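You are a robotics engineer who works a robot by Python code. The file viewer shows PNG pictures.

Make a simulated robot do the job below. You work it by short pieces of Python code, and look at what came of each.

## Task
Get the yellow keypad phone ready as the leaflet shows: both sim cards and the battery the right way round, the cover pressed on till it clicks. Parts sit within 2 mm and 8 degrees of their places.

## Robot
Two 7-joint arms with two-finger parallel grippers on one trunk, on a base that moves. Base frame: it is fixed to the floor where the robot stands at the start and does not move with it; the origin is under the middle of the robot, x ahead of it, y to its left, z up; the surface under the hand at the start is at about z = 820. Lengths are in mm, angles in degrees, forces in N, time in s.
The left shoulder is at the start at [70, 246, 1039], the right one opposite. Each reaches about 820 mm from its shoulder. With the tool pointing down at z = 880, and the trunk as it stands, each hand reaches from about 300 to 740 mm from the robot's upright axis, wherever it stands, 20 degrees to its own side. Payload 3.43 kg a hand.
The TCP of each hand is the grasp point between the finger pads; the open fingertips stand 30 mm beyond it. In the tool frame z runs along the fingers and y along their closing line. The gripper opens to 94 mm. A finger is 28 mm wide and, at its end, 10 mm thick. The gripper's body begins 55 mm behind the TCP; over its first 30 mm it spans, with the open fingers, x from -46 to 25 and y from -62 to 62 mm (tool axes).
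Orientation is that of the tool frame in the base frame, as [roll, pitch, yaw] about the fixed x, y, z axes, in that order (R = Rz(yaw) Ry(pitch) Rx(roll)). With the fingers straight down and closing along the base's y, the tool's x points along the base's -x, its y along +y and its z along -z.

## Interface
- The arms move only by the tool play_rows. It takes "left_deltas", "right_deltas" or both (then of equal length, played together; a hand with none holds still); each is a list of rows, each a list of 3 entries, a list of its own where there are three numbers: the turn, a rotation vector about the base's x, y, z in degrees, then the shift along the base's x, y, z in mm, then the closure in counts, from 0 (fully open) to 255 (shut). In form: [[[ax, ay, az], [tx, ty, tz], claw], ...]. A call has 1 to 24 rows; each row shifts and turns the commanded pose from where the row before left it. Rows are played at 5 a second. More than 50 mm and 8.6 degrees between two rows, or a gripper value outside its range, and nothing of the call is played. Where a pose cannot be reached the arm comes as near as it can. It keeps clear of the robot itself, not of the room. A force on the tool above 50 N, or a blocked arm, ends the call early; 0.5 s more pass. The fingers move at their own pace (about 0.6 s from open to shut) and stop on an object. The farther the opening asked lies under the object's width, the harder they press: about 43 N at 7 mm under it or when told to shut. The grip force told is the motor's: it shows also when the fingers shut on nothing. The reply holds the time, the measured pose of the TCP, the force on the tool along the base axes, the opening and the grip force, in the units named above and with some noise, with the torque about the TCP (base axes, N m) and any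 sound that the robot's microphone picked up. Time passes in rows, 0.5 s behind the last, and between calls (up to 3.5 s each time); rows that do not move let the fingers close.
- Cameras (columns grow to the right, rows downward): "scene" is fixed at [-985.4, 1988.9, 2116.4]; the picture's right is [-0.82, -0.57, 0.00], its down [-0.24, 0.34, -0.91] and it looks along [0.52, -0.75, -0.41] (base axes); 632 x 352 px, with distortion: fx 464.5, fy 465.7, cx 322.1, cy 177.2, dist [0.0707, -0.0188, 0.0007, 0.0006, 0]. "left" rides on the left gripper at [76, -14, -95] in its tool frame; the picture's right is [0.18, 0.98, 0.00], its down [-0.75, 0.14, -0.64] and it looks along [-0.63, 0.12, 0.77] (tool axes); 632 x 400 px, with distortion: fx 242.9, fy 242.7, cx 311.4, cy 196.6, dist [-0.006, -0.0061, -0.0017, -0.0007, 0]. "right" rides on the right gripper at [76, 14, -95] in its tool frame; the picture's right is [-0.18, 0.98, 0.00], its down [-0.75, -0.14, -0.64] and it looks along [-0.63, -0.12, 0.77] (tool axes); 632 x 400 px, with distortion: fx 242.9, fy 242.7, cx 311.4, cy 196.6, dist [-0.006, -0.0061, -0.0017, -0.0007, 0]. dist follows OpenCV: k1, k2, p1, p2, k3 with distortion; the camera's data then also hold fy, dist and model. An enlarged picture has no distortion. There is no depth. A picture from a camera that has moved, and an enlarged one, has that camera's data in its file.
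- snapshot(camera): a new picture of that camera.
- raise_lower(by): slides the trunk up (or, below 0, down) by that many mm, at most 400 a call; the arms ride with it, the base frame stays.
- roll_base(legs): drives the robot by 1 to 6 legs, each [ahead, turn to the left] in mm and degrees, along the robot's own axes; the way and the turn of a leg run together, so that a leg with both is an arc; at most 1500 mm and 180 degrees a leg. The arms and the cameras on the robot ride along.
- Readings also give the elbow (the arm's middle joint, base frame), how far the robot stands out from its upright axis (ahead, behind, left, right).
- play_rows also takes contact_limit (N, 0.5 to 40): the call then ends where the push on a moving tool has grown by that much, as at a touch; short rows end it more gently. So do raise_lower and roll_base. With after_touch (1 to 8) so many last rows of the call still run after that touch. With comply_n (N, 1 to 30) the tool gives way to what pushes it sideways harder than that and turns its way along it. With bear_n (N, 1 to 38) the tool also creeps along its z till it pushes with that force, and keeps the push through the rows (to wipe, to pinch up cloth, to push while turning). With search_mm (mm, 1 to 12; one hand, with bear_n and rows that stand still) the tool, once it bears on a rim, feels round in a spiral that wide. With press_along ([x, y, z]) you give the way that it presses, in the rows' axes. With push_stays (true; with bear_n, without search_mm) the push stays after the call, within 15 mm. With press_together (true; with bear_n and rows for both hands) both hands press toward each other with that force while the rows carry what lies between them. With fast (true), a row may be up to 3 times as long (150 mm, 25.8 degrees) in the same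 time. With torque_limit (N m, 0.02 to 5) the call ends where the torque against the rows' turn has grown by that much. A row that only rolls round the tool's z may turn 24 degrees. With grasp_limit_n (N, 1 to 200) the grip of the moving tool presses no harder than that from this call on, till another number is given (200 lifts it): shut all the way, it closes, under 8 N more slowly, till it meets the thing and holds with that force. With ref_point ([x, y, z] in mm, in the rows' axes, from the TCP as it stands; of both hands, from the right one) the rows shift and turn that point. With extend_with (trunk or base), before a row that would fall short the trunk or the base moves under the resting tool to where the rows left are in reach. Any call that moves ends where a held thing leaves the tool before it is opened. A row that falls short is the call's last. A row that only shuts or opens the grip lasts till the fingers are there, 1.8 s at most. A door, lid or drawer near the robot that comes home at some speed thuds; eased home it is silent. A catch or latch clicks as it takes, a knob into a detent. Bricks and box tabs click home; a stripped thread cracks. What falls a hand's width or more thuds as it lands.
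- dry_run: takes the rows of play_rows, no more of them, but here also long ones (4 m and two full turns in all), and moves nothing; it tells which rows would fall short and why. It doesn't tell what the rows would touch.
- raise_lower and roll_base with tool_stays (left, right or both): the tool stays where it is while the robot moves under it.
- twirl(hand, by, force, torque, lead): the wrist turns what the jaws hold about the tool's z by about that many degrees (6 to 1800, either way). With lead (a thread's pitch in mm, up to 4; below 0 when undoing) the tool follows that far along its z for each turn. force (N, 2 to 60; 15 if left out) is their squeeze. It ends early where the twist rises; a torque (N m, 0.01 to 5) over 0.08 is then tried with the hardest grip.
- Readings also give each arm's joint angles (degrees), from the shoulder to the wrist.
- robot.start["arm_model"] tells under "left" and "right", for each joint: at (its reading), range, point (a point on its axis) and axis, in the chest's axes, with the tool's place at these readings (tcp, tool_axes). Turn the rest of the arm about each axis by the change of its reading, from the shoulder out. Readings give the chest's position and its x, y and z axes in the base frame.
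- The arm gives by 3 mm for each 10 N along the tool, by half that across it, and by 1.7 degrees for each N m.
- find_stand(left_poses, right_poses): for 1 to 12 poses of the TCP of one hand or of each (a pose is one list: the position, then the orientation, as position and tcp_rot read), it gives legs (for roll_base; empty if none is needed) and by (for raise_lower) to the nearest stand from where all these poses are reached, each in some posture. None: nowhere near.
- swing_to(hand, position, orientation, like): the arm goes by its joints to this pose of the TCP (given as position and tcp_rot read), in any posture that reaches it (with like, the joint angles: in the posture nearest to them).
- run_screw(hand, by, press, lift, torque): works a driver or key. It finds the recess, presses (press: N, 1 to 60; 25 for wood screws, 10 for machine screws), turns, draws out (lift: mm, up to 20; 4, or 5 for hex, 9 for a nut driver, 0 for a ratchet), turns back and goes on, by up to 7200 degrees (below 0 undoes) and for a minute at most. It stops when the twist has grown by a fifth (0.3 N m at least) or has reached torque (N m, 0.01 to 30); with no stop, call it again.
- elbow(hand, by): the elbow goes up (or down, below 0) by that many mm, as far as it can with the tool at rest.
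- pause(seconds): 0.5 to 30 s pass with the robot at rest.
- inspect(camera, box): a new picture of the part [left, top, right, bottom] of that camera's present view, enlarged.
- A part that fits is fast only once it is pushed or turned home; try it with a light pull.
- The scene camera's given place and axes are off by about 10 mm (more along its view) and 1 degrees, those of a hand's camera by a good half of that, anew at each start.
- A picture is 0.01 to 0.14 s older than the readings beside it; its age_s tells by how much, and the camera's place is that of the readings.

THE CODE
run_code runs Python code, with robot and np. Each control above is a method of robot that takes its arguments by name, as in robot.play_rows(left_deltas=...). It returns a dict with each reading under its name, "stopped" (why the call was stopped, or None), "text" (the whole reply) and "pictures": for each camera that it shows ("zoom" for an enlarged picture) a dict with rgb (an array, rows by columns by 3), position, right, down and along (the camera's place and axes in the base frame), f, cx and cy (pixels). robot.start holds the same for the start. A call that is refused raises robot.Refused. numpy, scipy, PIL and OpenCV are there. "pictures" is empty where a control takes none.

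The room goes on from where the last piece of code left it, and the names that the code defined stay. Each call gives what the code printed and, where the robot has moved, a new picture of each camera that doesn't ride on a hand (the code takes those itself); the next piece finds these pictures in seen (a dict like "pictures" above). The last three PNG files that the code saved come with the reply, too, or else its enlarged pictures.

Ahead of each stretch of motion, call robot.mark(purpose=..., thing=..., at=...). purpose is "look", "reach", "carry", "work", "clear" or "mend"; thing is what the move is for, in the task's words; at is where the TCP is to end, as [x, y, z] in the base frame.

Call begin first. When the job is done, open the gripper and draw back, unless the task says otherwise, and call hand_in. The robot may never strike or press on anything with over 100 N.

Request:
begin()

```text
The code runs in /workdir/runs/start0.
time_s: 0.0
left_position: [560.5, 176.8, 1136.8]
left_tcp_rot: [-180.0, 0.1, -180.0]
left_wrist_force: [0.0, -0.3, -0.3]
left_torque: [0.0, 0.01, -0.02]
left_width: 94.0
left_gripper_force: 0.0
left_joint angles: [150.2, 4.8, 21.5, 59.5, 23.4, -114.7, 53.7]
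left_elbow: [237.2, 258.1, 1278.5]
right_position: [392.1, -162.4, 1130.5]
right_tcp_rot: [179.9, 0.0, -179.9]
right_wrist_force: [0.0, 0.2, 0.2]
right_torque: [0.0, -0.01, 0.01]
right_width: 93.9
right_gripper_force: 0.0
right_joint angles: [169.6, 31.4, 42.9, 103.1, 6.1, -111.0, 79.1]
right_elbow: [138.4, -378.0, 1289.8]
trunk travel left (down, up): [-619.0, 221.0]
robot x, y, heading: [1.7, 2.2, -0.0]
stands out: [620.0, 272.0, 326.0, 458.0]
chest position: [0.2, 0.3, 1039.4]
chest axes: [[1.0, 0.0, -0.0001], [0.0, 1.0, 0.0], [0.0001, 0.0, 1.0]]
at 0 s; pictures: scene
```

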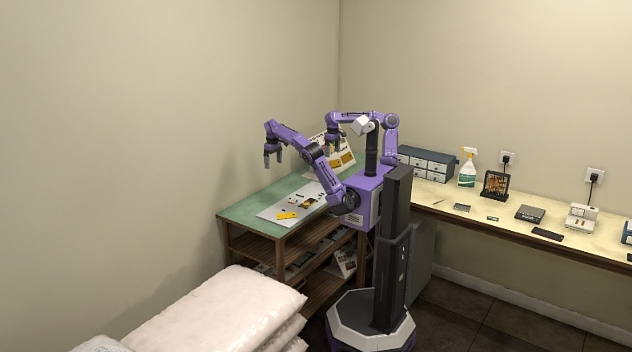

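```python
from PIL import Image
import cv2, json
def save(p,name):
    Image.fromarray(np.asarray(p['rgb']).astype(np.uint8)).save(name)
def meta(p): return {k:v for k,v in p.items() if k!='rgb'}
r=robot.inspect(camera='scene',box=[240,130,380,235]); save(r['pictures']['zoom'],'s0.png')
L0=robot.snapshot(camera='left')['pictures']['left']; save(L0,'l0.png')
R0=robot.snapshot(camera='right')['pictures']['right']; save(R0,'r0.png')
print(meta(L0),meta(R0), meta(r['pictures']['zoom']))
print(robot.start.keys()); print(robot.start['arm_model'])
```

```text
{'position': array([ 483.2,  163.8, 1230.6]), 'right': array([-1.844e-01,  9.828e-01, -2.000e-04]), 'down': array([0.754 , 0.1416, 0.6414]), 'along': array([ 0.6304,  0.1182, -0.7672]), 'f': 242.9, 'cx': 311.4, 'cy': 196.6, 'fy': 242.7, 'dist': array([-0.006 , -0.0061, -0.0017, -0.0007,  0.    ]), 'model': 'radial', 'age_s': 0.137} {'position': array([ 317.4, -148.4, 1225.5]), 'right': array([0.1832, 0.983 , 0.0012]), 'down': array([ 0.7541, -0.1414,  0.6414]), 'along': array([ 0.6308, -0.1166, -0.7672]), 'f': 242.9, 'cx': 311.4, 'cy': 196.6, 'fy': 242.7, 'dist': array([-0.006 , -0.0061, -0.0017, -0.0007,  0.    ]), 'model': 'radial', 'age_s': 0.114} {'position': array([-985.4, 1988.9, 2116.4]), 'right': array([-0.8234, -0.5675,  0.    ]), 'down': array([-0.2355,  0.3417, -0.9098]), 'along': array([ 0.5163, -0.7491, -0.415 ]), 'f': 1558.9, 'cx': 356.4, 'cy': 157.9, 'age_s': 0.107}
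dict_keys(['stopped', 'text', 'time_s', 'left_position', 'left_tcp_rot', 'left_wrist_force', 'left_torque', 'left_width', 'left_gripper_force', 'left_joint angles', 'left_elbow', 'right_position', 'right_tcp_rot', 'right_wrist_force', 'right_torque', 'right_width', 'right_gripper_force', 'right_joint angles', 'right_elbow', 'trunk travel left (down, up)', 'robot x, y, heading', 'stands out', 'chest position', 'chest axes', 'pictures', 'arm_model'])
{'left': {'at': [150.15, 4.83, 21.47, 59.48, 23.43, -114.67, 53.73], 'range': [[-66.0, 170.0], [-23.0, 147.0], [-147.0, 147.0], [2.0, 144.0], [-164.0, 164.0], [-164.0, 164.0], [-172.0, 172.0]], 'point': [[69.9, 177.1, 0.1], [69.9, 246.3, 0.1], [112.9, 253.6, 75.1], [237.8, 259.9, 237.4], [340.9, 238.5, 272.8], [559.3, 176.8, 287.2], [559.3, 176.8, 232.2]], 'axis': [[0.0, -1.0, 0.0], [-0.8674, 0.0, 0.4976], [-0.4958, -0.0843, -0.8643], [0.2785, 0.9273, -0.2502], [-0.9604, 0.2714, -0.0632], [-0.6984, -0.5122, 0.4999], [-0.0004, -0.0001, 1.0]], 'slides': [False, False, False, False, False, False, False], 'tcp': [559.4, 176.8, 97.2], 'tool_axes': [[-1.0, 0.0001, -0.0004], [0.0001, 1.0, 0.0001], [0.0004, 0.0001, -1.0]]}, 'right': {'at': [169.6, 31.39, 42.86, 103.14, 6.14, -110.98, 79.09], 'range': [[-66.0, 170.0], [-23.0, 147.0], [-147.0, 147.0], [2.0, 144.0], [-164.0, 164.0], [-164.0, 164.0], [-172.0, 172.0]], 'point': [[69.9, -177.0, 0.1], [69.9, -246.2, 0.1], [83.2, -291.5, 73.0], [137.7, -379.8, 249.6], [225.5, -317.8, 277.4], [391.4, -162.2, 281.9], [391.5, -162.2, 226.9]], 'axis': [[0.0, -1.0, 0.0], [0.9836, 0.0, -0.1804], [0.154, -0.5209, 0.8396], [-0.6002, 0.6257, 0.4982], [0.7293, 0.6839, 0.0198], [0.8511, -0.1619, -0.4994], [0.0011, 0.001, -1.0]], 'slides': [False, False, False, False, False, False, False], 'tcp': [391.6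, -162.0, 91.9], 'tool_axes': [[-1.0, -0.0017, -0.0011], [-0.0017, 1.0, 0.001], [0.0011, 0.001, -1.0]]}}
at 0 s; pictures: s0.png, l0.png, r0.png
```

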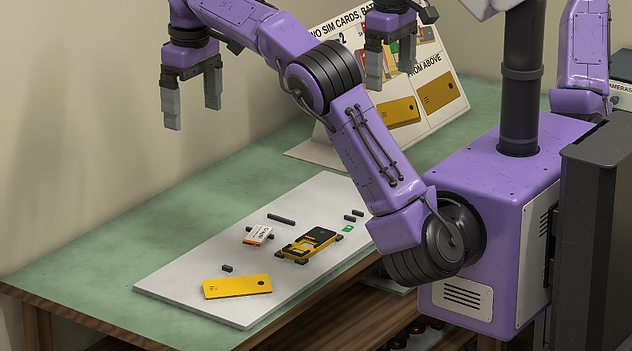

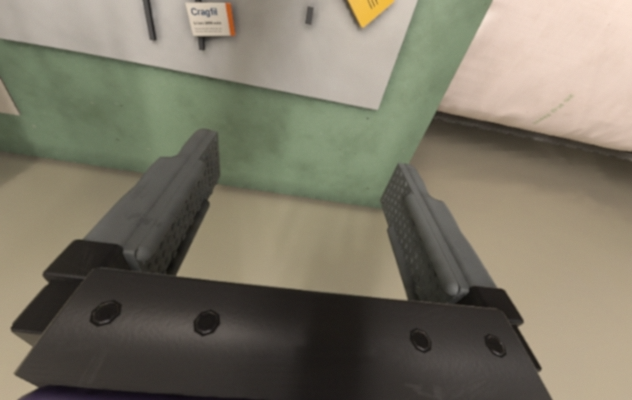

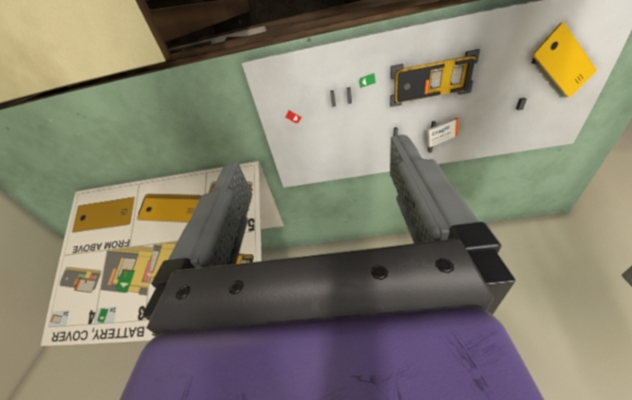

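```python
def zoom(cam,box,name,rot=False):
    p=robot.inspect(camera=cam,box=box)['pictures']['zoom']
    im=np.asarray(p['rgb']).astype(np.uint8)
    if rot: im=im[::-1,::-1]
    Image.fromarray(im).save(name); return p
z1=zoom('right',[30,165,290,350],'a.png',True)
z2=zoom('right',[380,35,490,115],'b.png',True)
z3=zoom('scene',[295,125,365,185],'c.png')
print(z1['rgb'].shape,meta(z1))
```

```text
(396, 632, 3) {'position': array([ 317.4, -148.4, 1225.5]), 'right': array([0.1832, 0.983 , 0.0012]), 'down': array([ 0.7541, -0.1414,  0.6414]), 'along': array([ 0.6308, -0.1166, -0.7672]), 'f': 502.7, 'cx': 638.8, 'cy': 65.3, 'age_s': 0.114}
at 0 s; pictures: a.png, b.png, c.png
```

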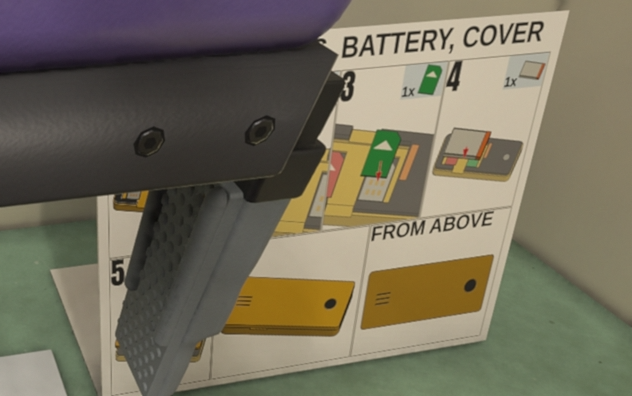

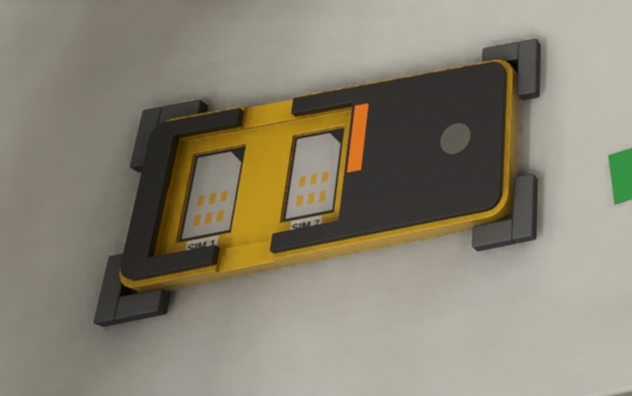

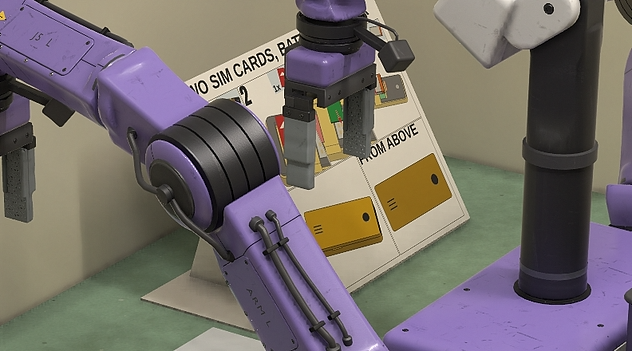

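```python
z4=zoom('right',[275,60,385,135],'a.png',True)
z5=zoom('right',[385,95,485,165],'b.png',True)
z6=zoom('right',[495,15,625,120],'c.png',True)
```

```text
at 0 s; pictures: a.png, b.png, c.png
```

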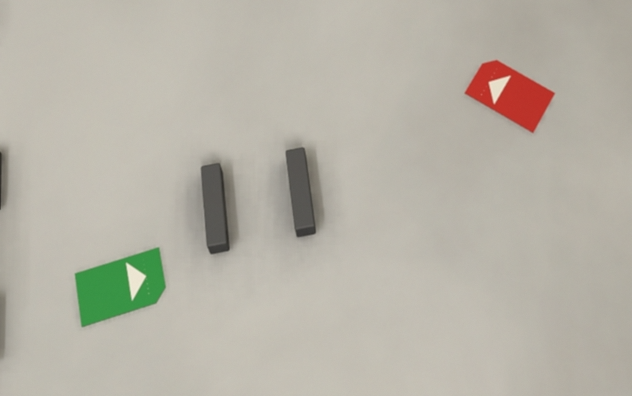

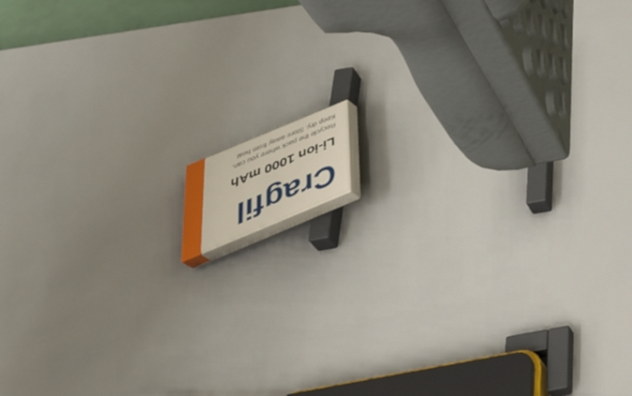

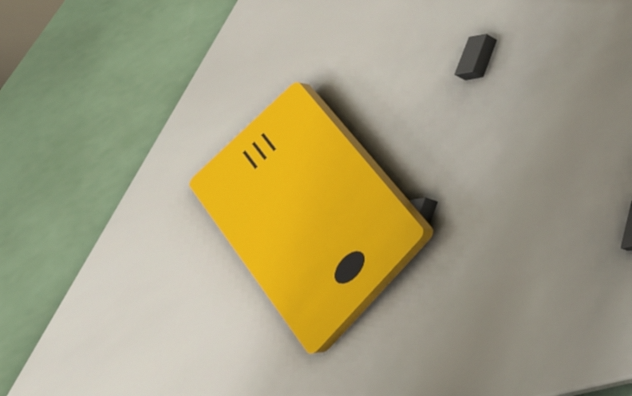

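```python
from scipy.spatial.transform import Rotation as Rot
def ray(p,u,v):
    fx=p['f']; fy=p.get('fy',fx)
    if 'dist' in p and p['dist'] is not None:
        K=np.array([[fx,0,p['cx']],[0,fy,p['cy']],[0,0,1]])
        x,y=cv2.undistortPoints(np.array([[[u,v]]],float),K,np.array(p['dist'],float))[0,0]
    else: x,y=(u-p['cx'])/fx,(v-p['cy'])/fy
    d=np.array(p['along'])+x*np.array(p['right'])+y*np.array(p['down'])
    return np.array(p['position'],float),d/np.linalg.norm(d)
def onz(p,u,v,z,rot=False):
    if rot:
        h,w=p['rgb'].shape[:2]; u,v=w-1-u,h-1-v
    o,d=ray(p,u,v); return o+d*(z-o[2])/d[2]
def proj(p,P):
    P=np.atleast_2d(P)-np.array(p['position'])
    x=P@p['right']/(P@p['along']); y=P@p['down']/(P@p['along'])
    if 'dist' in p:
        k1,k2,p1,p2,k3=p['dist']; r2=x*x+y*y; k=1+k1*r2+k2*r2**2
        x,y=x*k+2*p1*x*y+p2*(r2+2*x*x),y*k+p1*(r2+2*y*y)+2*p2*x*y
    return np.stack([p['f']*x+p['cx'],p.get('fy',p['f'])*y+p['cy']],-1)
def tri(rays):
    A=np.zeros((3,3));b=np.zeros(3)
    for o,d in rays:
        M=np.eye(3)-np.outer(d,d);A+=M;b+=M@o
    X=np.linalg.solve(A,b)
    return X,[round(float(np.linalg.norm(np.cross(X-o,d))),2) for o,d in rays]
np.set_printoptions(precision=2,suppress=True)
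for n,p,pts in [('green',z4,[(75,273),(159,248),(165,288),(156,303),(81,326)]),('red',z4,[(465,93),(483,63),(497,60),(555,93),(534,132)]),
  ('bat',z5,[(187,165),(349,99),(353,194),(182,260)]),('cover',z6,[(300,81),(189,183),(312,354),(433,231)]),('phone',z2,[(152,118),(512,58),(510,215),(118,283)])]:
    print(n,[onz(p,u,v,824,True) for u,v in pts])
print(onz(R0,60,340,824),onz(R0,75,192,820),onz(R0,260,162,820))
s1=zoom('scene',[275,180,335,222],'a.png')
l1=zoom('left',[130,0,250,70],'b.png',True)
l2=zoom('left',[290,0,410,70],'c.png',True)
```

```text
green [array([440.32, -69.37, 824.  ]), array([442.8 , -94.09, 824.  ]), array([431.32, -95.17, 824.  ]), array([427.73, -92.36, 824.  ]), array([425.53, -70.84, 824.  ])]
red [array([ 472.31, -193.53,  824.  ]), array([ 481.04, -201.4 ,  824.  ]), array([ 481.19, -206.13,  824.  ]), array([ 466.99, -221.97,  824.  ]), array([ 456.  , -212.28,  824.  ])]
bat [array([556.31,  74.15, 824.  ]), array([571.12,  26.53, 824.  ]), array([536.48,  21.2 , 824.  ]), array([523.95,  69.49, 824.  ])]
cover [array([518.8 , 242.45, 824.  ]), array([480.55, 268.13, 824.  ]), array([405.39, 187.39, 824.  ]), array([441.8 , 158.19, 824.  ])]
phone [array([478.93,  76.4 , 824.  ]), array([477.12, -38.08, 824.  ]), array([428.17, -39.16, 824.  ]), array([430.76,  75.66, 824.  ])]
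[ 1265.72 -1465.37   824.  ] [ 545.03 -710.08  820.  ] [ 546.25 -292.11  820.  ]
at 0 s; pictures: a.png, b.png, c.png
```

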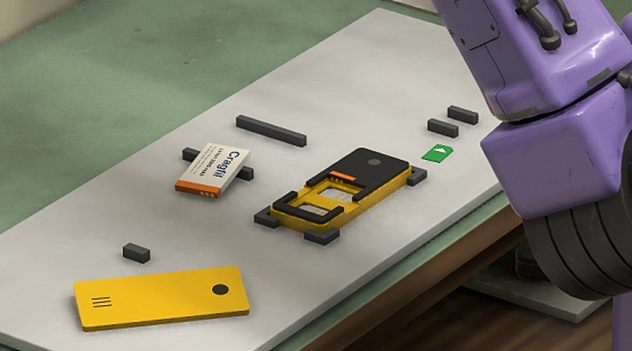

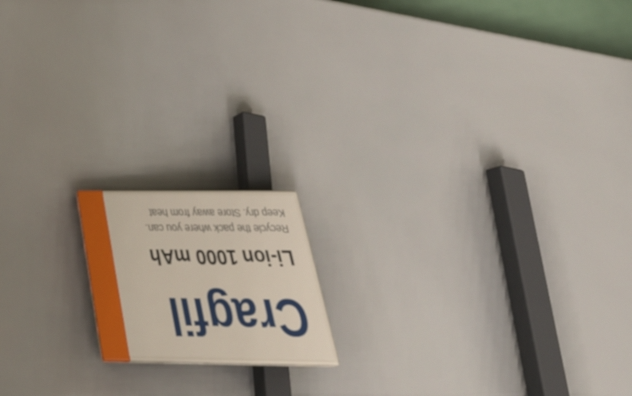

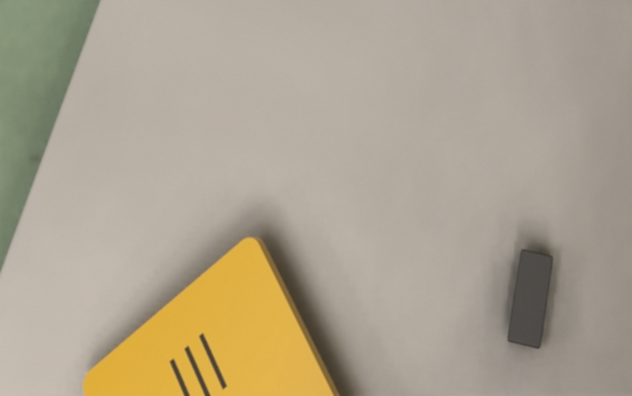

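```python
def rr(p,u,v):
    h,w=p['rgb'].shape[:2]; return ray(p,w-1-u,h-1-v)
BR=onz(z1,488,340,820,True); BL=onz(R0,260,162,820)
o,d=rr(z1,568,11); e=(BR-BL)/np.linalg.norm(BR-BL)
TR=o+d*((BR-o)@e)/(d@e); TL=TR+BL-BR
print(BL,BR,TR,TL,np.linalg.norm(TR-BR))
za=zoom('right',[90,235,170,330],'a.png',True)
zb=zoom('right',[40,250,110,335],'b.png',True)
zc=zoom('right',[415,50,475,105],'c.png',True)
```

```text
[ 546.25 -292.11  820.  ] [ 542.93 -710.43  820.  ] [ 697.52 -711.66 1072.47] [ 700.84 -293.34 1072.47] 296.0419415289522
at 0 s; pictures: a.png, b.png, c.png
```

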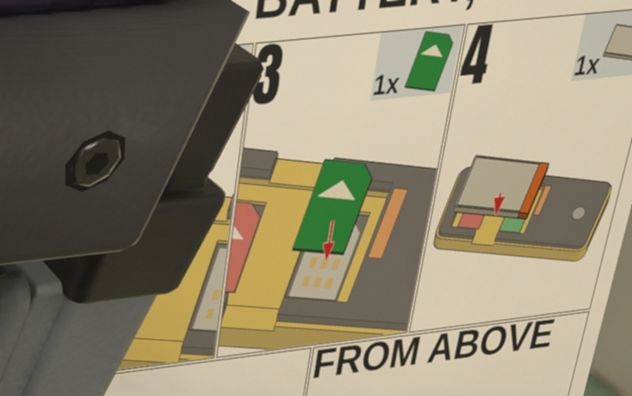

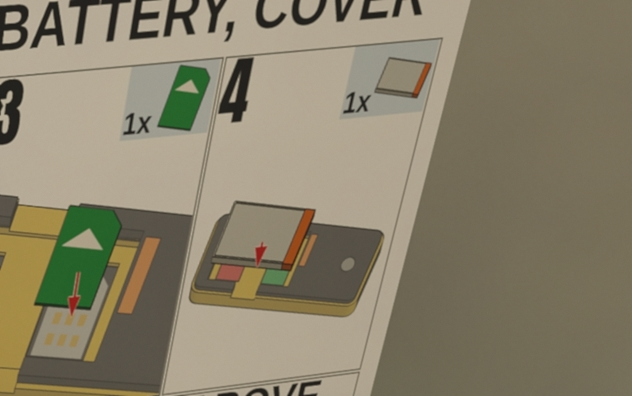

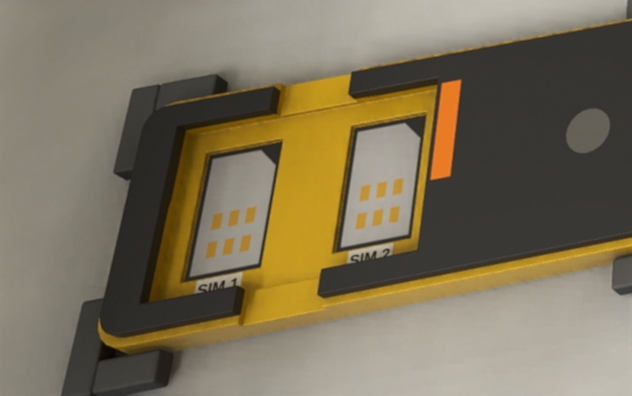

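```python
def rect(p,c,z,half=(40,64),s=8,name=None,grid=10):
    # up=+x, right=-y
    H,W=int(2*half[0]*s),int(2*half[1]*s)
    vv,uu=np.mgrid[0:H,0:W]
    X=c[0]+half[0]-vv/s; Y=c[1]+half[1]-uu/s
    q=proj(p,np.stack([X.ravel(),Y.ravel(),np.full(X.size,z)],-1)).reshape(H,W,2).astype(np.float32)
    im=cv2.remap(np.asarray(p['rgb']).astype(np.uint8),q[...,0],q[...,1],cv2.INTER_CUBIC)
    if name:
        o=im.copy()
        for x in np.arange(np.ceil((c[0]-half[0])/grid)*grid,c[0]+half[0],grid):
            v=int(round((c[0]+half[0]-x)*s)); cv2.putText(o,'%d'%x,(2,v+4),0,0.4,(0,0,255),1)
            for y in np.arange(np.ceil((c[1]-half[1])/grid)*grid,c[1]+half[1],grid):
                u=int(round((c[1]+half[1]-y)*s)); cv2.drawMarker(o,(u,v),(0,255,255),cv2.MARKER_CROSS,7,1)
        for y in np.arange(np.ceil((c[1]-half[1])/grid)*grid,c[1]+half[1],grid):
            u=int(round((c[1]+half[1]-y)*s)); cv2.putText(o,'%d'%y,(u-10,12),0,0.4,(0,0,255),1)
        Image.fromarray(o).save(name)
    return im
rect(zc,(450,40),836,half=(32,44),s=12,name='a.png');
f1=zoom('left',[150,115,250,215],'b.png')
f2=zoom('scene',[255,135,295,175],'c.png')
```

```text
at 0 s; pictures: a.png, b.png, c.png
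```

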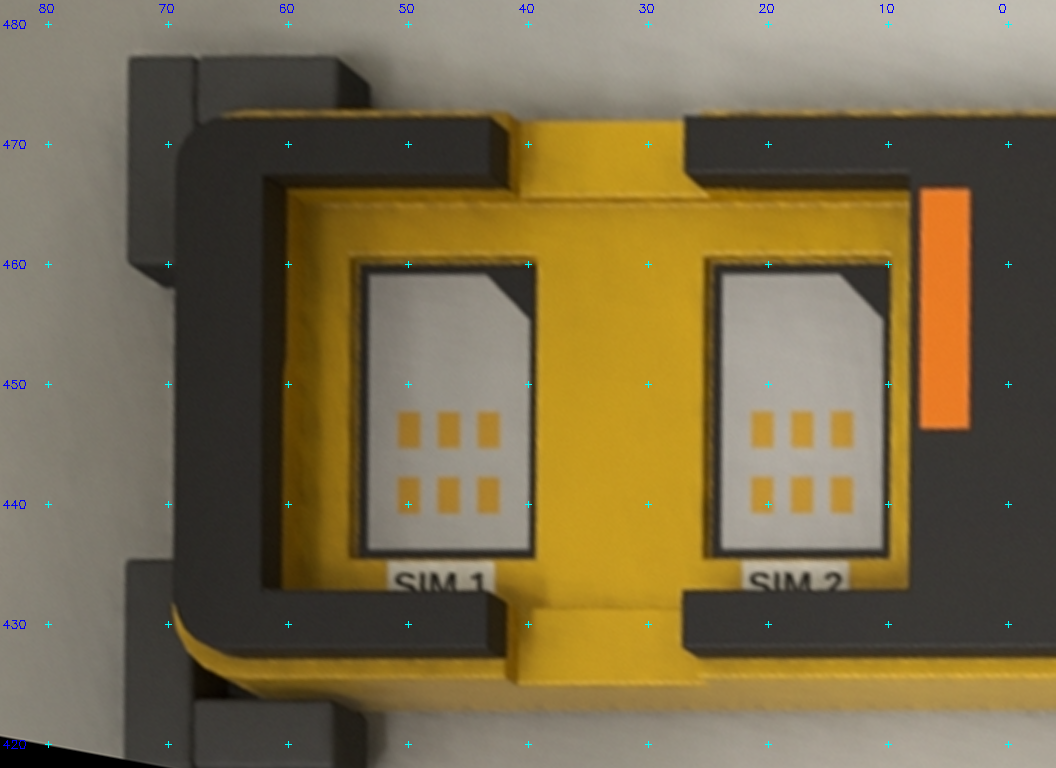

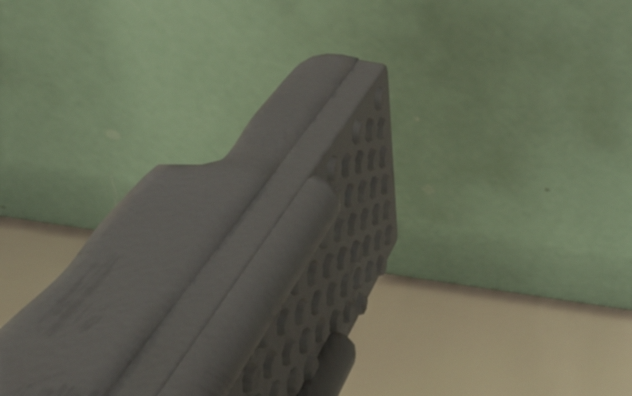

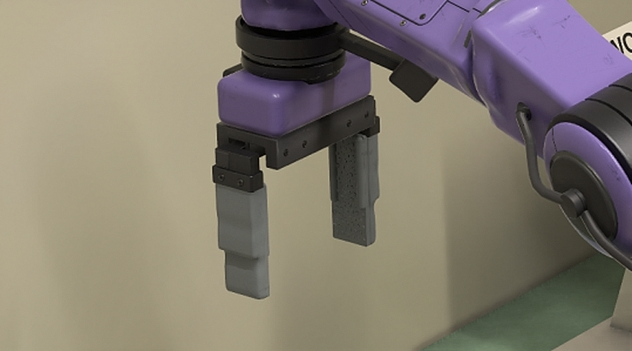

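```python
from scipy import ndimage as ndi
from scipy.optimize import least_squares
R_DOWN=np.diag([-1.,1,-1])
def Rz(a): return Rot.from_euler('z',a,degrees=True).as_matrix()
def Ry(a): return Rot.from_euler('y',a,degrees=True).as_matrix()
def Rx(a): return Rot.from_euler('x',a,degrees=True).as_matrix()
def RV(v): return Rot.from_rotvec(np.array(v,float),degrees=True).as_matrix()
last=robot.start
def pose(h,r=None):
    r=r or last
    return np.array(r[h+'_position'],float),Rot.from_euler('xyz',r[h+'_tcp_rot'],degrees=True).as_matrix()
def fit_edge(im,a,b,rad=5,trim=0.15,w=None):
    a=np.array(a,float);b=np.array(b,float);L=np.linalg.norm(b-a);t=(b-a)/L;n=np.array([-t[1],t[0]])
    ss=np.linspace(trim,1-trim,max(8,int(L/1.5)));oo=np.arange(-rad-1,rad+1.01,0.25)
    P=a+ss[:,None,None]*(b-a)+oo[None,:,None]*n
    v=np.stack([ndi.map_coordinates(im[...,c],[P[...,1],P[...,0]],order=1,mode='nearest') for c in range(3)],-1)
    g=ndi.gaussian_filter1d(v,3,axis=1,order=1); g=ndi.gaussian_filter1d(g,1,axis=0)
    g=np.linalg.norm(g,axis=2) if w is None else g@np.array(w,float)
    k=np.argmax(g[:,3:-3],1)+3;i=np.arange(len(ss))
    den=g[i,k-1]-2*g[i,k]+g[i,k+1]; den[np.abs(den)<1e-9]=-1e-9
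    off=oo[k]+0.25*np.clip(0.5*(g[i,k-1]-g[i,k+1])/den,-1,1)
    s=least_squares(lambda c:c[0]+c[1]*(ss-.5)-off,[np.median(off),0],loss='cauchy',f_scale=0.3).x
    return a+(s[0]-.5*s[1])*n,b+(s[0]+.5*s[1])*n,np.median(np.abs(s[0]+s[1]*(ss-.5)-off))
def isect(l1,l2):
    h=lambda l:np.cross([*l[0],1],[*l[1],1]); x=np.cross(h(l1),h(l2)); return x[:2]/x[2]
def fit_quad(p,c,rad=5,trim=0.15):
    im=np.asarray(p['rgb']).astype(float);c=np.array(c,float)
    for r_ in (rad,2):
        ls=[fit_edge(im,c[i],c[(i+1)%len(c)],r_,trim) for i in range(len(c))]
        c=np.array([isect(ls[i-1],ls[i]) for i in range(len(c))])
    return c,[round(l[2],2) for l in ls]
def unrot(p,c):
    h,w=p['rgb'].shape[:2]; return np.array([w-1,h-1])-np.array(c,float)
def draw(p,polys,name,rot=True,s=2):
    im=cv2.resize(np.asarray(p['rgb']).astype(np.uint8),None,fx=s,fy=s,interpolation=cv2.INTER_CUBIC)
    for c in polys: cv2.polylines(im,[np.round(((np.array(c)+.5)*s-.5)*16).astype(np.int32)],True,(0,255,255),1,cv2.LINE_AA,4)
    Image.fromarray(im[::-1,::-1] if rot else im).save(name)
OBS=[]  # (hand, view, feature, picture, corners)
# card corners: tail-left, head-left, head-right(virtual), tail-right
g,e=fit_quad(z4,unrot(z4,[(75,273),(159,248),(167,300),(81,326)]),trim=.25);OBS.append(('right',0,'green',z4,g));print(e)
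rd,e=fit_quad(z4,unrot(z4,[(534,132),(465,93),(488,55),(555,93)]),trim=.25);OBS.append(('right',0,'red',z4,rd));print(e)
for c in (g,rd):
    P=np.array([onz(z4,*q,822) for q in c]);d=P[1]+P[2]-P[0]-P[3]
    print(P.mean(0),np.degrees(np.arctan2(d[1],d[0])),np.linalg.norm(P-np.roll(P,-1,0),axis=1))
draw(z4,[g,rd],'a.png')
o_,e=fit_quad(zc,proj(zc,[[446.2,7.3,836],[466.3,7.3,836],[466.3,3.2,836],[446.2,3.2,836]]),3);OBS.append(('right',0,'orange',zc,o_));print(e)
s1_,e=fit_quad(zc,proj(zc,[[436.2,53.3,836],[459.2,53.3,836],[459.2,39.9,836],[436.2,39.9,836]]),1.5,.3);OBS.append(('right',0,'plate1',zc,s1_));print(e)
s2_,e=fit_quad(zc,proj(zc,[[436.2,23.9,836],[459.2,23.9,836],[459.2,10.4,836],[436.2,10.4,836]]),1.5,.3);OBS.append(('right',0,'plate2',zc,s2_));print(e)
draw(zc,[o_,s1_,s2_],'b.png')
def claw(w): return float(np.clip(255*(1-w/94),0,255))
CL={'left':0.,'right':0.}
def rows_path(h,way,c=None,v=45,wv=8,n=None,start=None,ease=True):
    # way: list of (pos,R); smooth path through them
    from scipy.interpolate import PchipInterpolator
    p0,R0_=start or pose(h)
    Ps=[p0]+[np.array(w[0],float) for w in way];Rs=[R0_]+[w[1] for w in way]
    dr=[Rot.from_matrix(Rs[i+1]@Rs[i].T).as_rotvec(degrees=True) for i in range(len(way))]
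    T=np.r_[0,np.cumsum([max(np.linalg.norm(Ps[i+1]-Ps[i])/v,np.linalg.norm(dr[i])/wv,1.0) for i in range(len(way))])]
    ip=PchipInterpolator(T,np.array(Ps))
    def at(t):
        i=min(np.searchsorted(T,t,'right')-1,len(way)-1); return ip(t),RV(dr[i]*(t-T[i])/(T[i+1]-T[i]))@Rs[i]
    n=n or min(24,int(np.ceil(T[-1]*1.35))+1)
    u=np.linspace(0,1,n+1)
    if ease: u=u-0.3*np.sin(2*np.pi*u)/(2*np.pi)
    S=[at(t) for t in u*T[-1]];c=CL[h] if c is None else c
    return [[Rot.from_matrix(S[i+1][1]@S[i][1].T).as_rotvec(degrees=True).tolist(),(S[i+1][0]-S[i][0]).tolist(),int(round(CL[h]+(c-CL[h])*min(1,(i+1)/max(1,min(4,n-1)))))] for i in range(n)]
def show(r,hs=('left','right')):
    print('stopped:',r['stopped'],'t',r['time_s'],[l for l in r['text'].split('\n') if 'sound' in l.lower() or 'click' in l.lower() or 'heard' in l.lower()])
    for h in hs: print(h,r[h+'_position'],r[h+'_tcp_rot'],'F',r[h+'_wrist_force'],'T',r[h+'_torque'],'w',r[h+'_width'],'g',r[h+'_gripper_force'])
def play(h,rows,**k):
    global last
    last=robot.play_rows(**{h+'_deltas':rows},**k);CL[h]=rows[-1][2];show(last,(h,));return last
rows=rows_path('right',[([469,-207,935],Rz(49)@R_DOWN)],claw(32))
print(len(rows),robot.dry_run(right_deltas=rows)['text'])
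```

```text
[np.float64(0.03), np.float64(0.02), np.float64(0.03), np.float64(0.02)]
[np.float64(0.02), np.float64(0.02), np.float64(0.03), np.float64(0.03)]
[434.82 -82.1  822.  ] -83.41301266189174 [25.16 15.23 25.1  15.25]
[ 470.54 -207.85  822.  ] 48.224911700121744 [25.04 15.2  24.92 15.13]
[np.float64(0.03), np.float64(0.03), np.float64(0.04), np.float64(0.03)]
[np.float64(0.02), np.float64(0.01), np.float64(0.03), np.float64(0.01)]
[np.float64(0.02), np.float64(0.01), np.float64(0.02), np.float64(0.02)]
10 every row is in reach
at 0 s; pictures: scene, a.png, b.png
```

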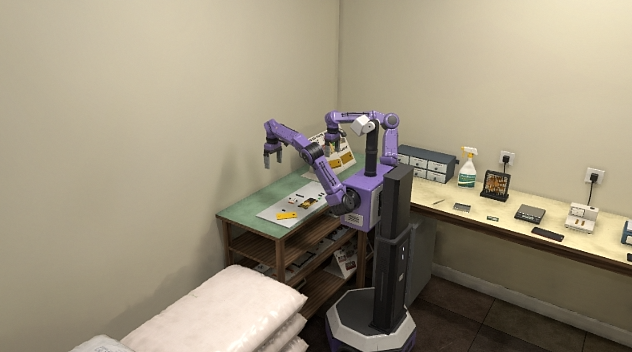

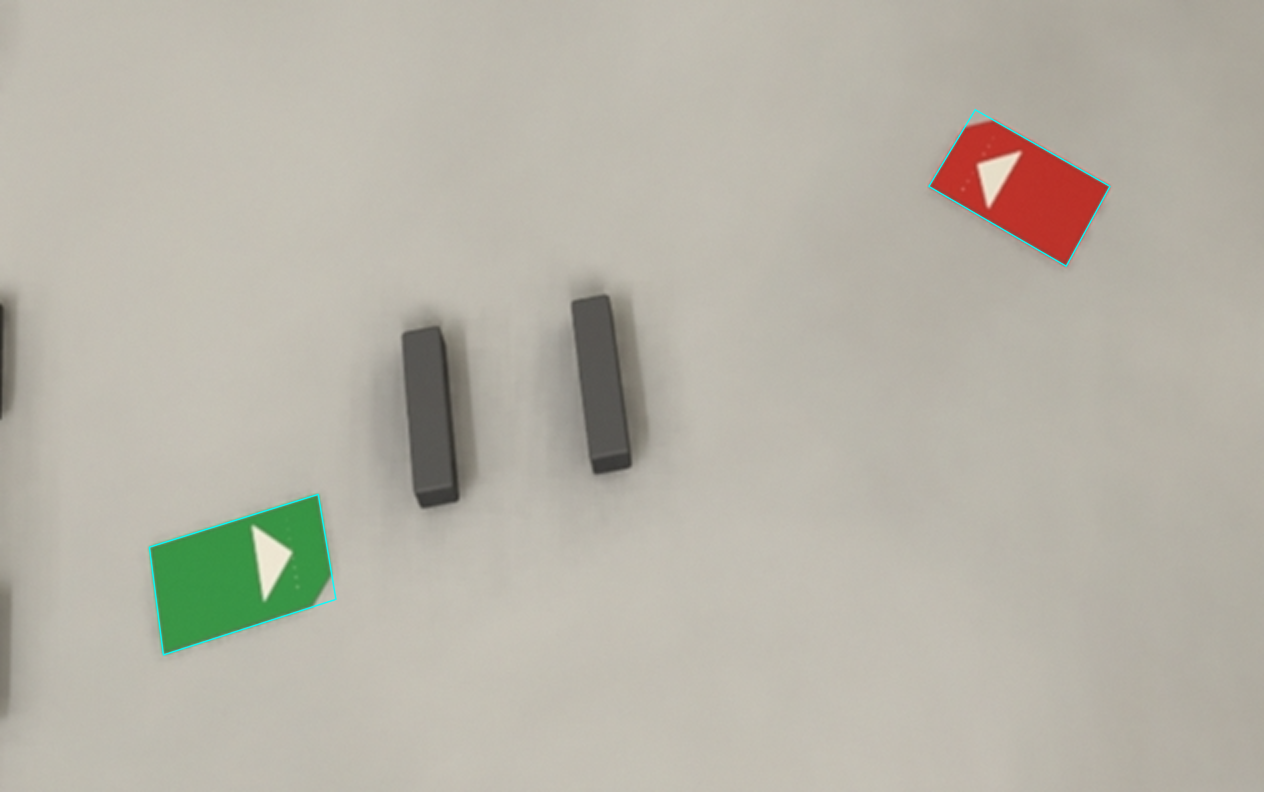

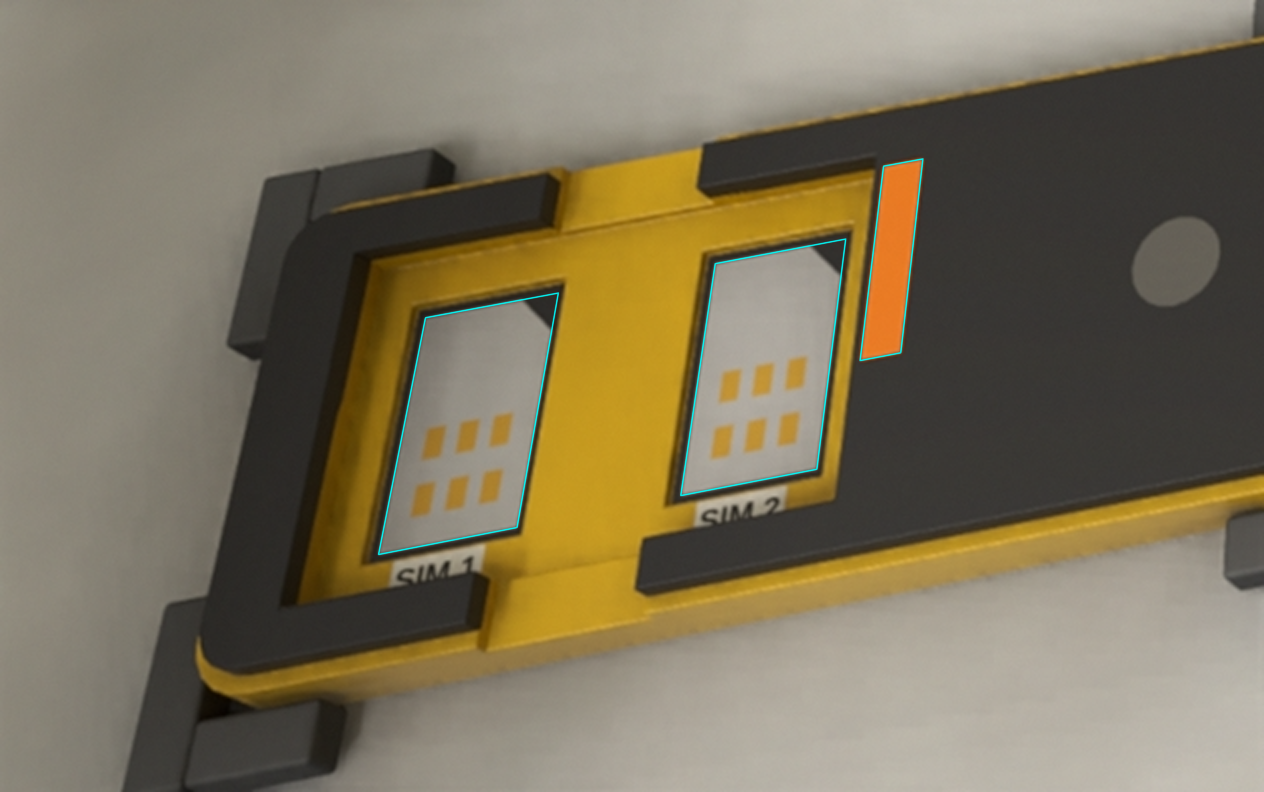

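```python
FR0=[zoom('right',[190,150,295,216],'x.png'),zoom('right',[350,125,455,191],'x.png')]
FL0=[zoom('left',[150,120,255,186],'x.png'),zoom('left',[350,150,455,216],'x.png')]
cv0=zoom('right',[515,15,615,105],'x.png')
import os; os.remove('x.png')
def camat(h,p,R):
    P0=R0 if h=='right' else L0; p0,Q=pose(h,robot.start); D=R@Q.T
    c=dict(P0); c['position']=p+D@(P0['position']-p0)
    for k in('right','down','along'): c[k]=D@P0[k]
    return c
LF=lambda a,b: BL+a*(BR-BL)+b*(TL-BL)
pts=np.array([LF(0,0),LF(0,.42),LF(0,.85),LF(.5,.85),LF(.5,.42),LF(.66,0),[470,-208,822],[435,-82,822],[450,35,830]])
for p,yw in [([430,-185,1030],25),([420,-180,1060],35),([410,-175,1080],25),([440,-190,1000],20),([469,-207,935],49),([410,-175,1090],40)]:
    print(p,yw,np.round(proj(camat('right',np.array(p),Rz(yw)@R_DOWN),pts)).tolist())
```

```text
[430, -185, 1030] 25 [[216.0, 145.0], [189.0, 233.0], [154.0, 351.0], [-64.0, 320.0], [-5.0, 199.0], [-9.0, 95.0], [285.0, 108.0], [391.0, 106.0], [467.0, 141.0]]
[420, -180, 1060] 35 [[204.0, 124.0], [168.0, 204.0], [119.0, 311.0], [-108.0, 256.0], [-34.0, 142.0], [-26.0, 35.0], [277.0, 100.0], [371.0, 115.0], [431.0, 157.0]]
[410, -175, 1080] 25 [[219.0, 140.0], [197.0, 214.0], [168.0, 311.0], [-20.0, 285.0], [31.0, 184.0], [24.0, 96.0], [279.0, 107.0], [370.0, 105.0], [437.0, 136.0]]
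[440, -190, 1000] 20 [[221.0, 158.0], [198.0, 255.0], [168.0, 386.0], [-53.0, 362.0], [-1.0, 232.0], [-9.0, 125.0], [291.0, 112.0], [409.0, 99.0], [500.0, 131.0]]
[469, -207, 935] 49 [[182.0, 117.0], [86.0, 249.0], [-40.0, 454.0], [276235.0, -34448.0], [866.0, 302.0], [502.0, 310.0], [310.0, 109.0], [431.0, 160.0], [480.0, 225.0]]
[410, -175, 1090] 40 [[200.0, 112.0], [160.0, 183.0], [108.0, 280.0], [-115.0, 212.0], [-35.0, 108.0], [-22.0, 5.0], [271.0, 95.0], [356.0, 116.0], [408.0, 159.0]]
at 0 s; pictures: 023_zoom.png, 024_zoom.png, 025_zoom.png
```

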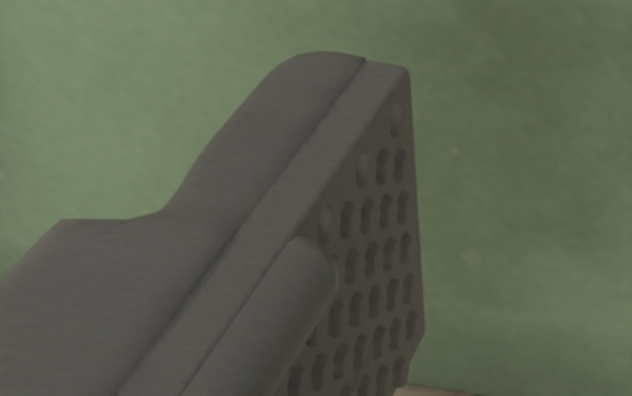

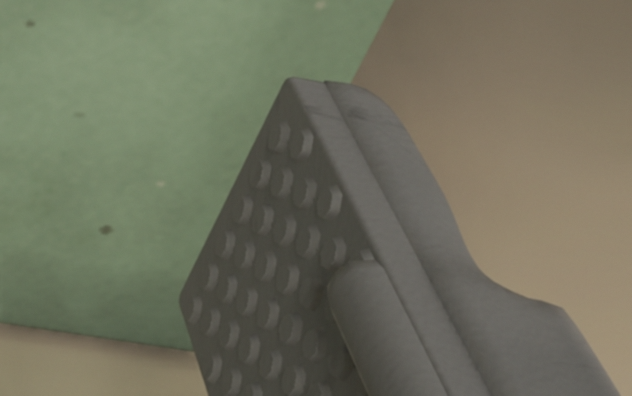

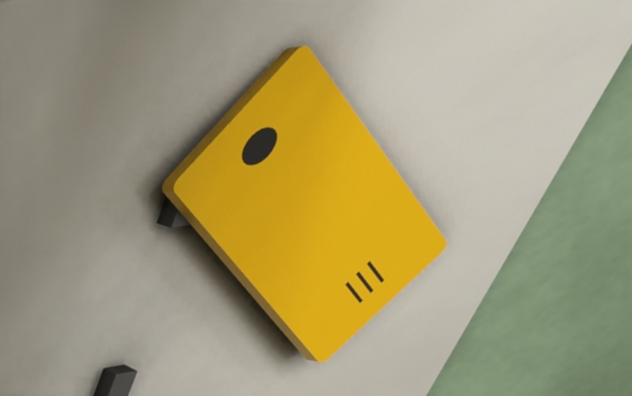

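```python
robot.mark(purpose='reach',thing='red sim card',at=[470,-208,852])
r=play('right',rows_path('right',[([435,-187,1015],Rz(29)@R_DOWN)],claw(28)))
print(r['text'])
VIEW={('right',0):robot.start,('left',0):robot.start,('right',1):r}
def snap(cam,name,rot=True,s=2):
    p=robot.snapshot(camera=cam)['pictures'][cam]; im=np.asarray(p['rgb']).astype(np.uint8)
    im=cv2.resize(im,None,fx=s,fy=s,interpolation=cv2.INTER_CUBIC)
    if name: Image.fromarray(im[::-1,::-1] if rot else im).save(name)
    return p
R1=snap('right','a.png')
zoom('right',[0,110,220,340],'b.png',True);
```

```text
stopped: None t 1.8 []
right [436.0, -187.1, 1014.4] [-180.0, -0.2, -151.0] F [0.3, 0.9, -0.3] T [0.05, 0.0, -0.02] w 28.1 g 0.1
time_s: 1.8
left_position: [560.7, 176.9, 1136.6]
left_tcp_rot: [-180.0, 0.1, -180.0]
left_wrist_force: [0.2, -0.1, 0.3]
left_torque: [-0.01, 0.01, 0.0]
left_width: 94.0
left_gripper_force: 0.0
left_joint angles: [150.1, 4.8, 21.5, 59.4, 23.4, -114.7, 53.7]
left_elbow: [237.2, 258.1, 1278.5]
right_position: [436.0, -187.1, 1014.4]
right_tcp_rot: [-180.0, -0.2, -151.0]
right_wrist_force: [0.3, 0.9, -0.3]
right_torque: [0.05, 0.0, -0.02]
right_width: 28.1
right_gripper_force: 0.1
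right_joint angles: [143.0, 46.3, 57.0, 110.2, -21.2, -106.1, 57.2]
right_elbow: [212.3, -439.7, 1204.7]
right joints allow a turn about the tool's z of: [150.0, -280.0]
trunk travel left (down, up): [-619.0, 221.0]
robot x, y, heading: [1.7, 2.2, -0.0]
stands out: [620.0, 272.0, 326.0, 515.0]
chest position: [0.3, 0.4, 1039.4]
chest axes: [[1.0, 0.0, -0.0002], [0.0, 1.0, -0.0001], [0.0002, 0.0001, 1.0]]
at 2 s; pictures: scene, a.png, b.png
```

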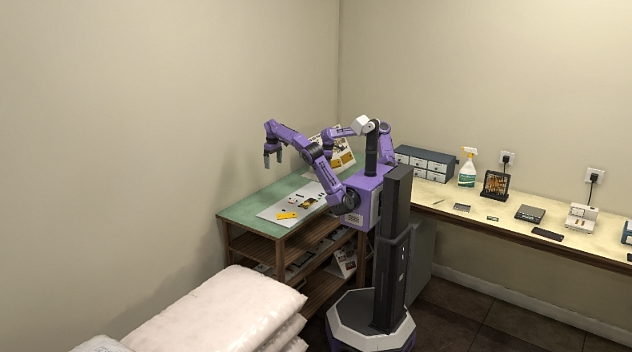

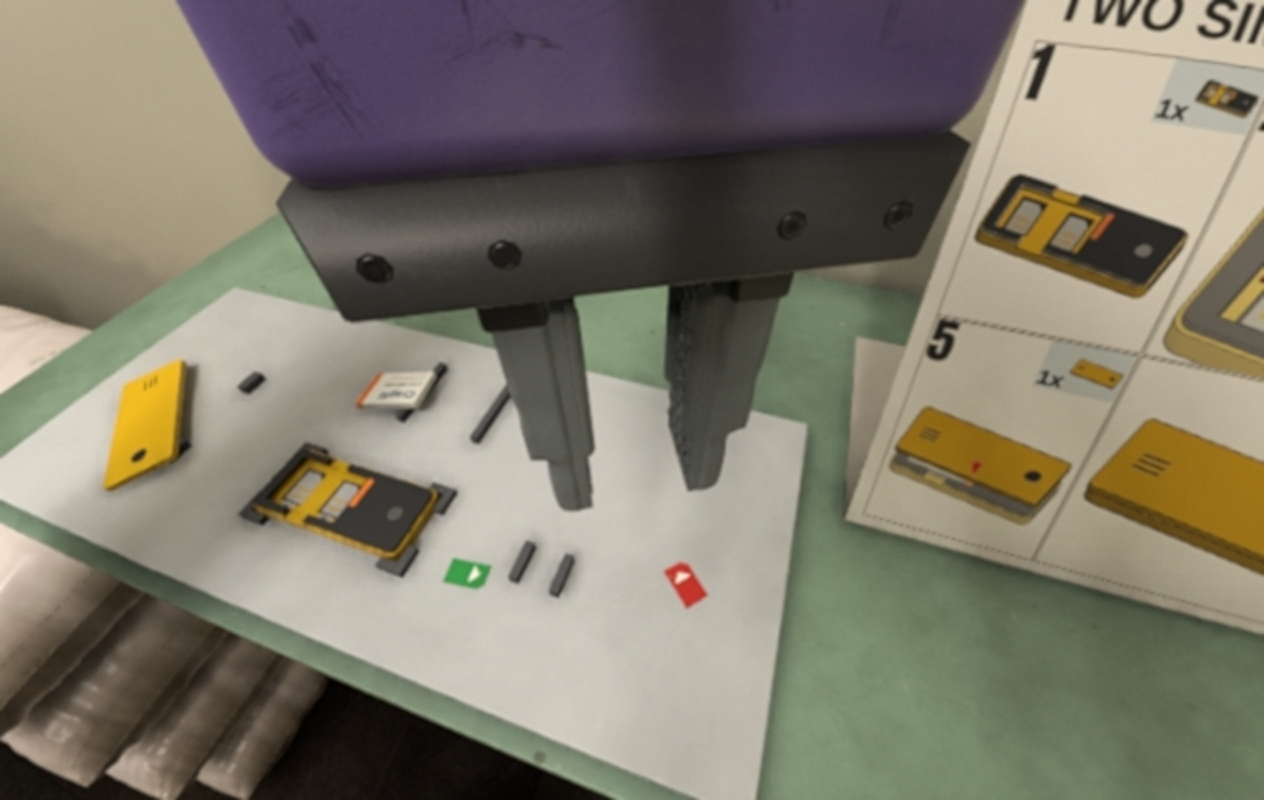

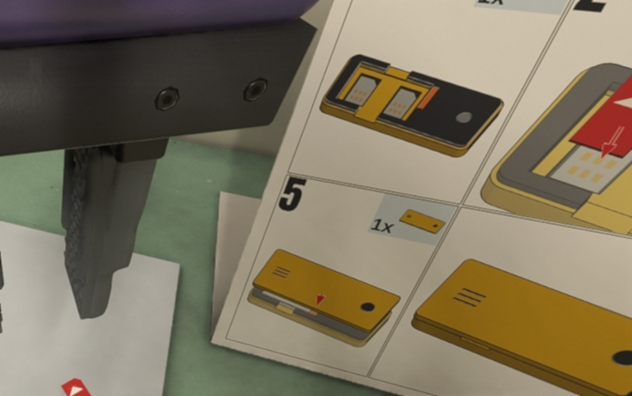

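```python
zoom('scene',[305,135,360,175],'c.png')
FE={}
for h,v,f,p,c in OBS: FE[f]=np.array([onz(p,*q,{'green':822,'red':822,'orange':836,'plate1':829,'plate2':829}[f]) for q in c])
CAL={'left':np.zeros(6),'right':np.zeros(6)}
def cal(p,h,x=None):
    x=CAL[h] if x is None else x
    M=np.array([p['right'],p['down'],p['along']],float).T; c=dict(p)
    c['position']=np.array(p['position'])+M@x[:3]; M=M@RV(x[3:6]); c['right'],c['down'],c['along']=M.T
    if len(x)>6: c['f']=p['f']*(1+x[6])
    return c
def zoom_on(h,P,minw=105,pad=1.25):
    b=robot.snapshot(camera=h)['pictures'][h]; q=proj(cal(b,h),P); c=(q.max(0)+q.min(0))/2; e=(q.max(0)-q.min(0))*pad
    w=max(minw,e[0],e[1]*1.59);hh=w/1.59
    x0=np.clip(c[0]-w/2,0,632-w);y0=np.clip(c[1]-hh/2,0,400-hh)
    return robot.inspect(camera=h,box=[int(x0),int(y0),int(x0+w),int(y0+hh)])['pictures']['zoom']
Z={}
Z['red']=zoom_on('right',FE['red']);Z['green']=zoom_on('right',FE['green']);Z['ph']=zoom_on('right',np.r_[FE['plate1'],FE['orange']])
def tile(items,name,s=1):
    ims=[]
    for p,polys in items:
        im=cv2.resize(np.asarray(p['rgb']).astype(np.uint8),None,fx=s,fy=s,interpolation=cv2.INTER_CUBIC)
        for c in polys: cv2.polylines(im,[np.round(((np.array(c)+.5)*s-.5)*16).astype(np.int32)],True,(0,255,255),1,cv2.LINE_AA,4)
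        ims.append(im[::-1,::-1])
    if len(ims)%2 and len(ims)>1: ims.append(ims[0]*0)
    Image.fromarray(np.vstack([np.hstack(ims[i:i+2]) for i in range(0,len(ims),2)])).save(name)
tile([(Z['red'],[proj(Z['red'],FE['red'])]),(Z['green'],[proj(Z['green'],FE['green'])]),(Z['ph'],[proj(Z['ph'],FE[k]) for k in('plate1','plate2','orange')])],'a.png')
```

```text
at 2 s; pictures: c.png, a.png
```

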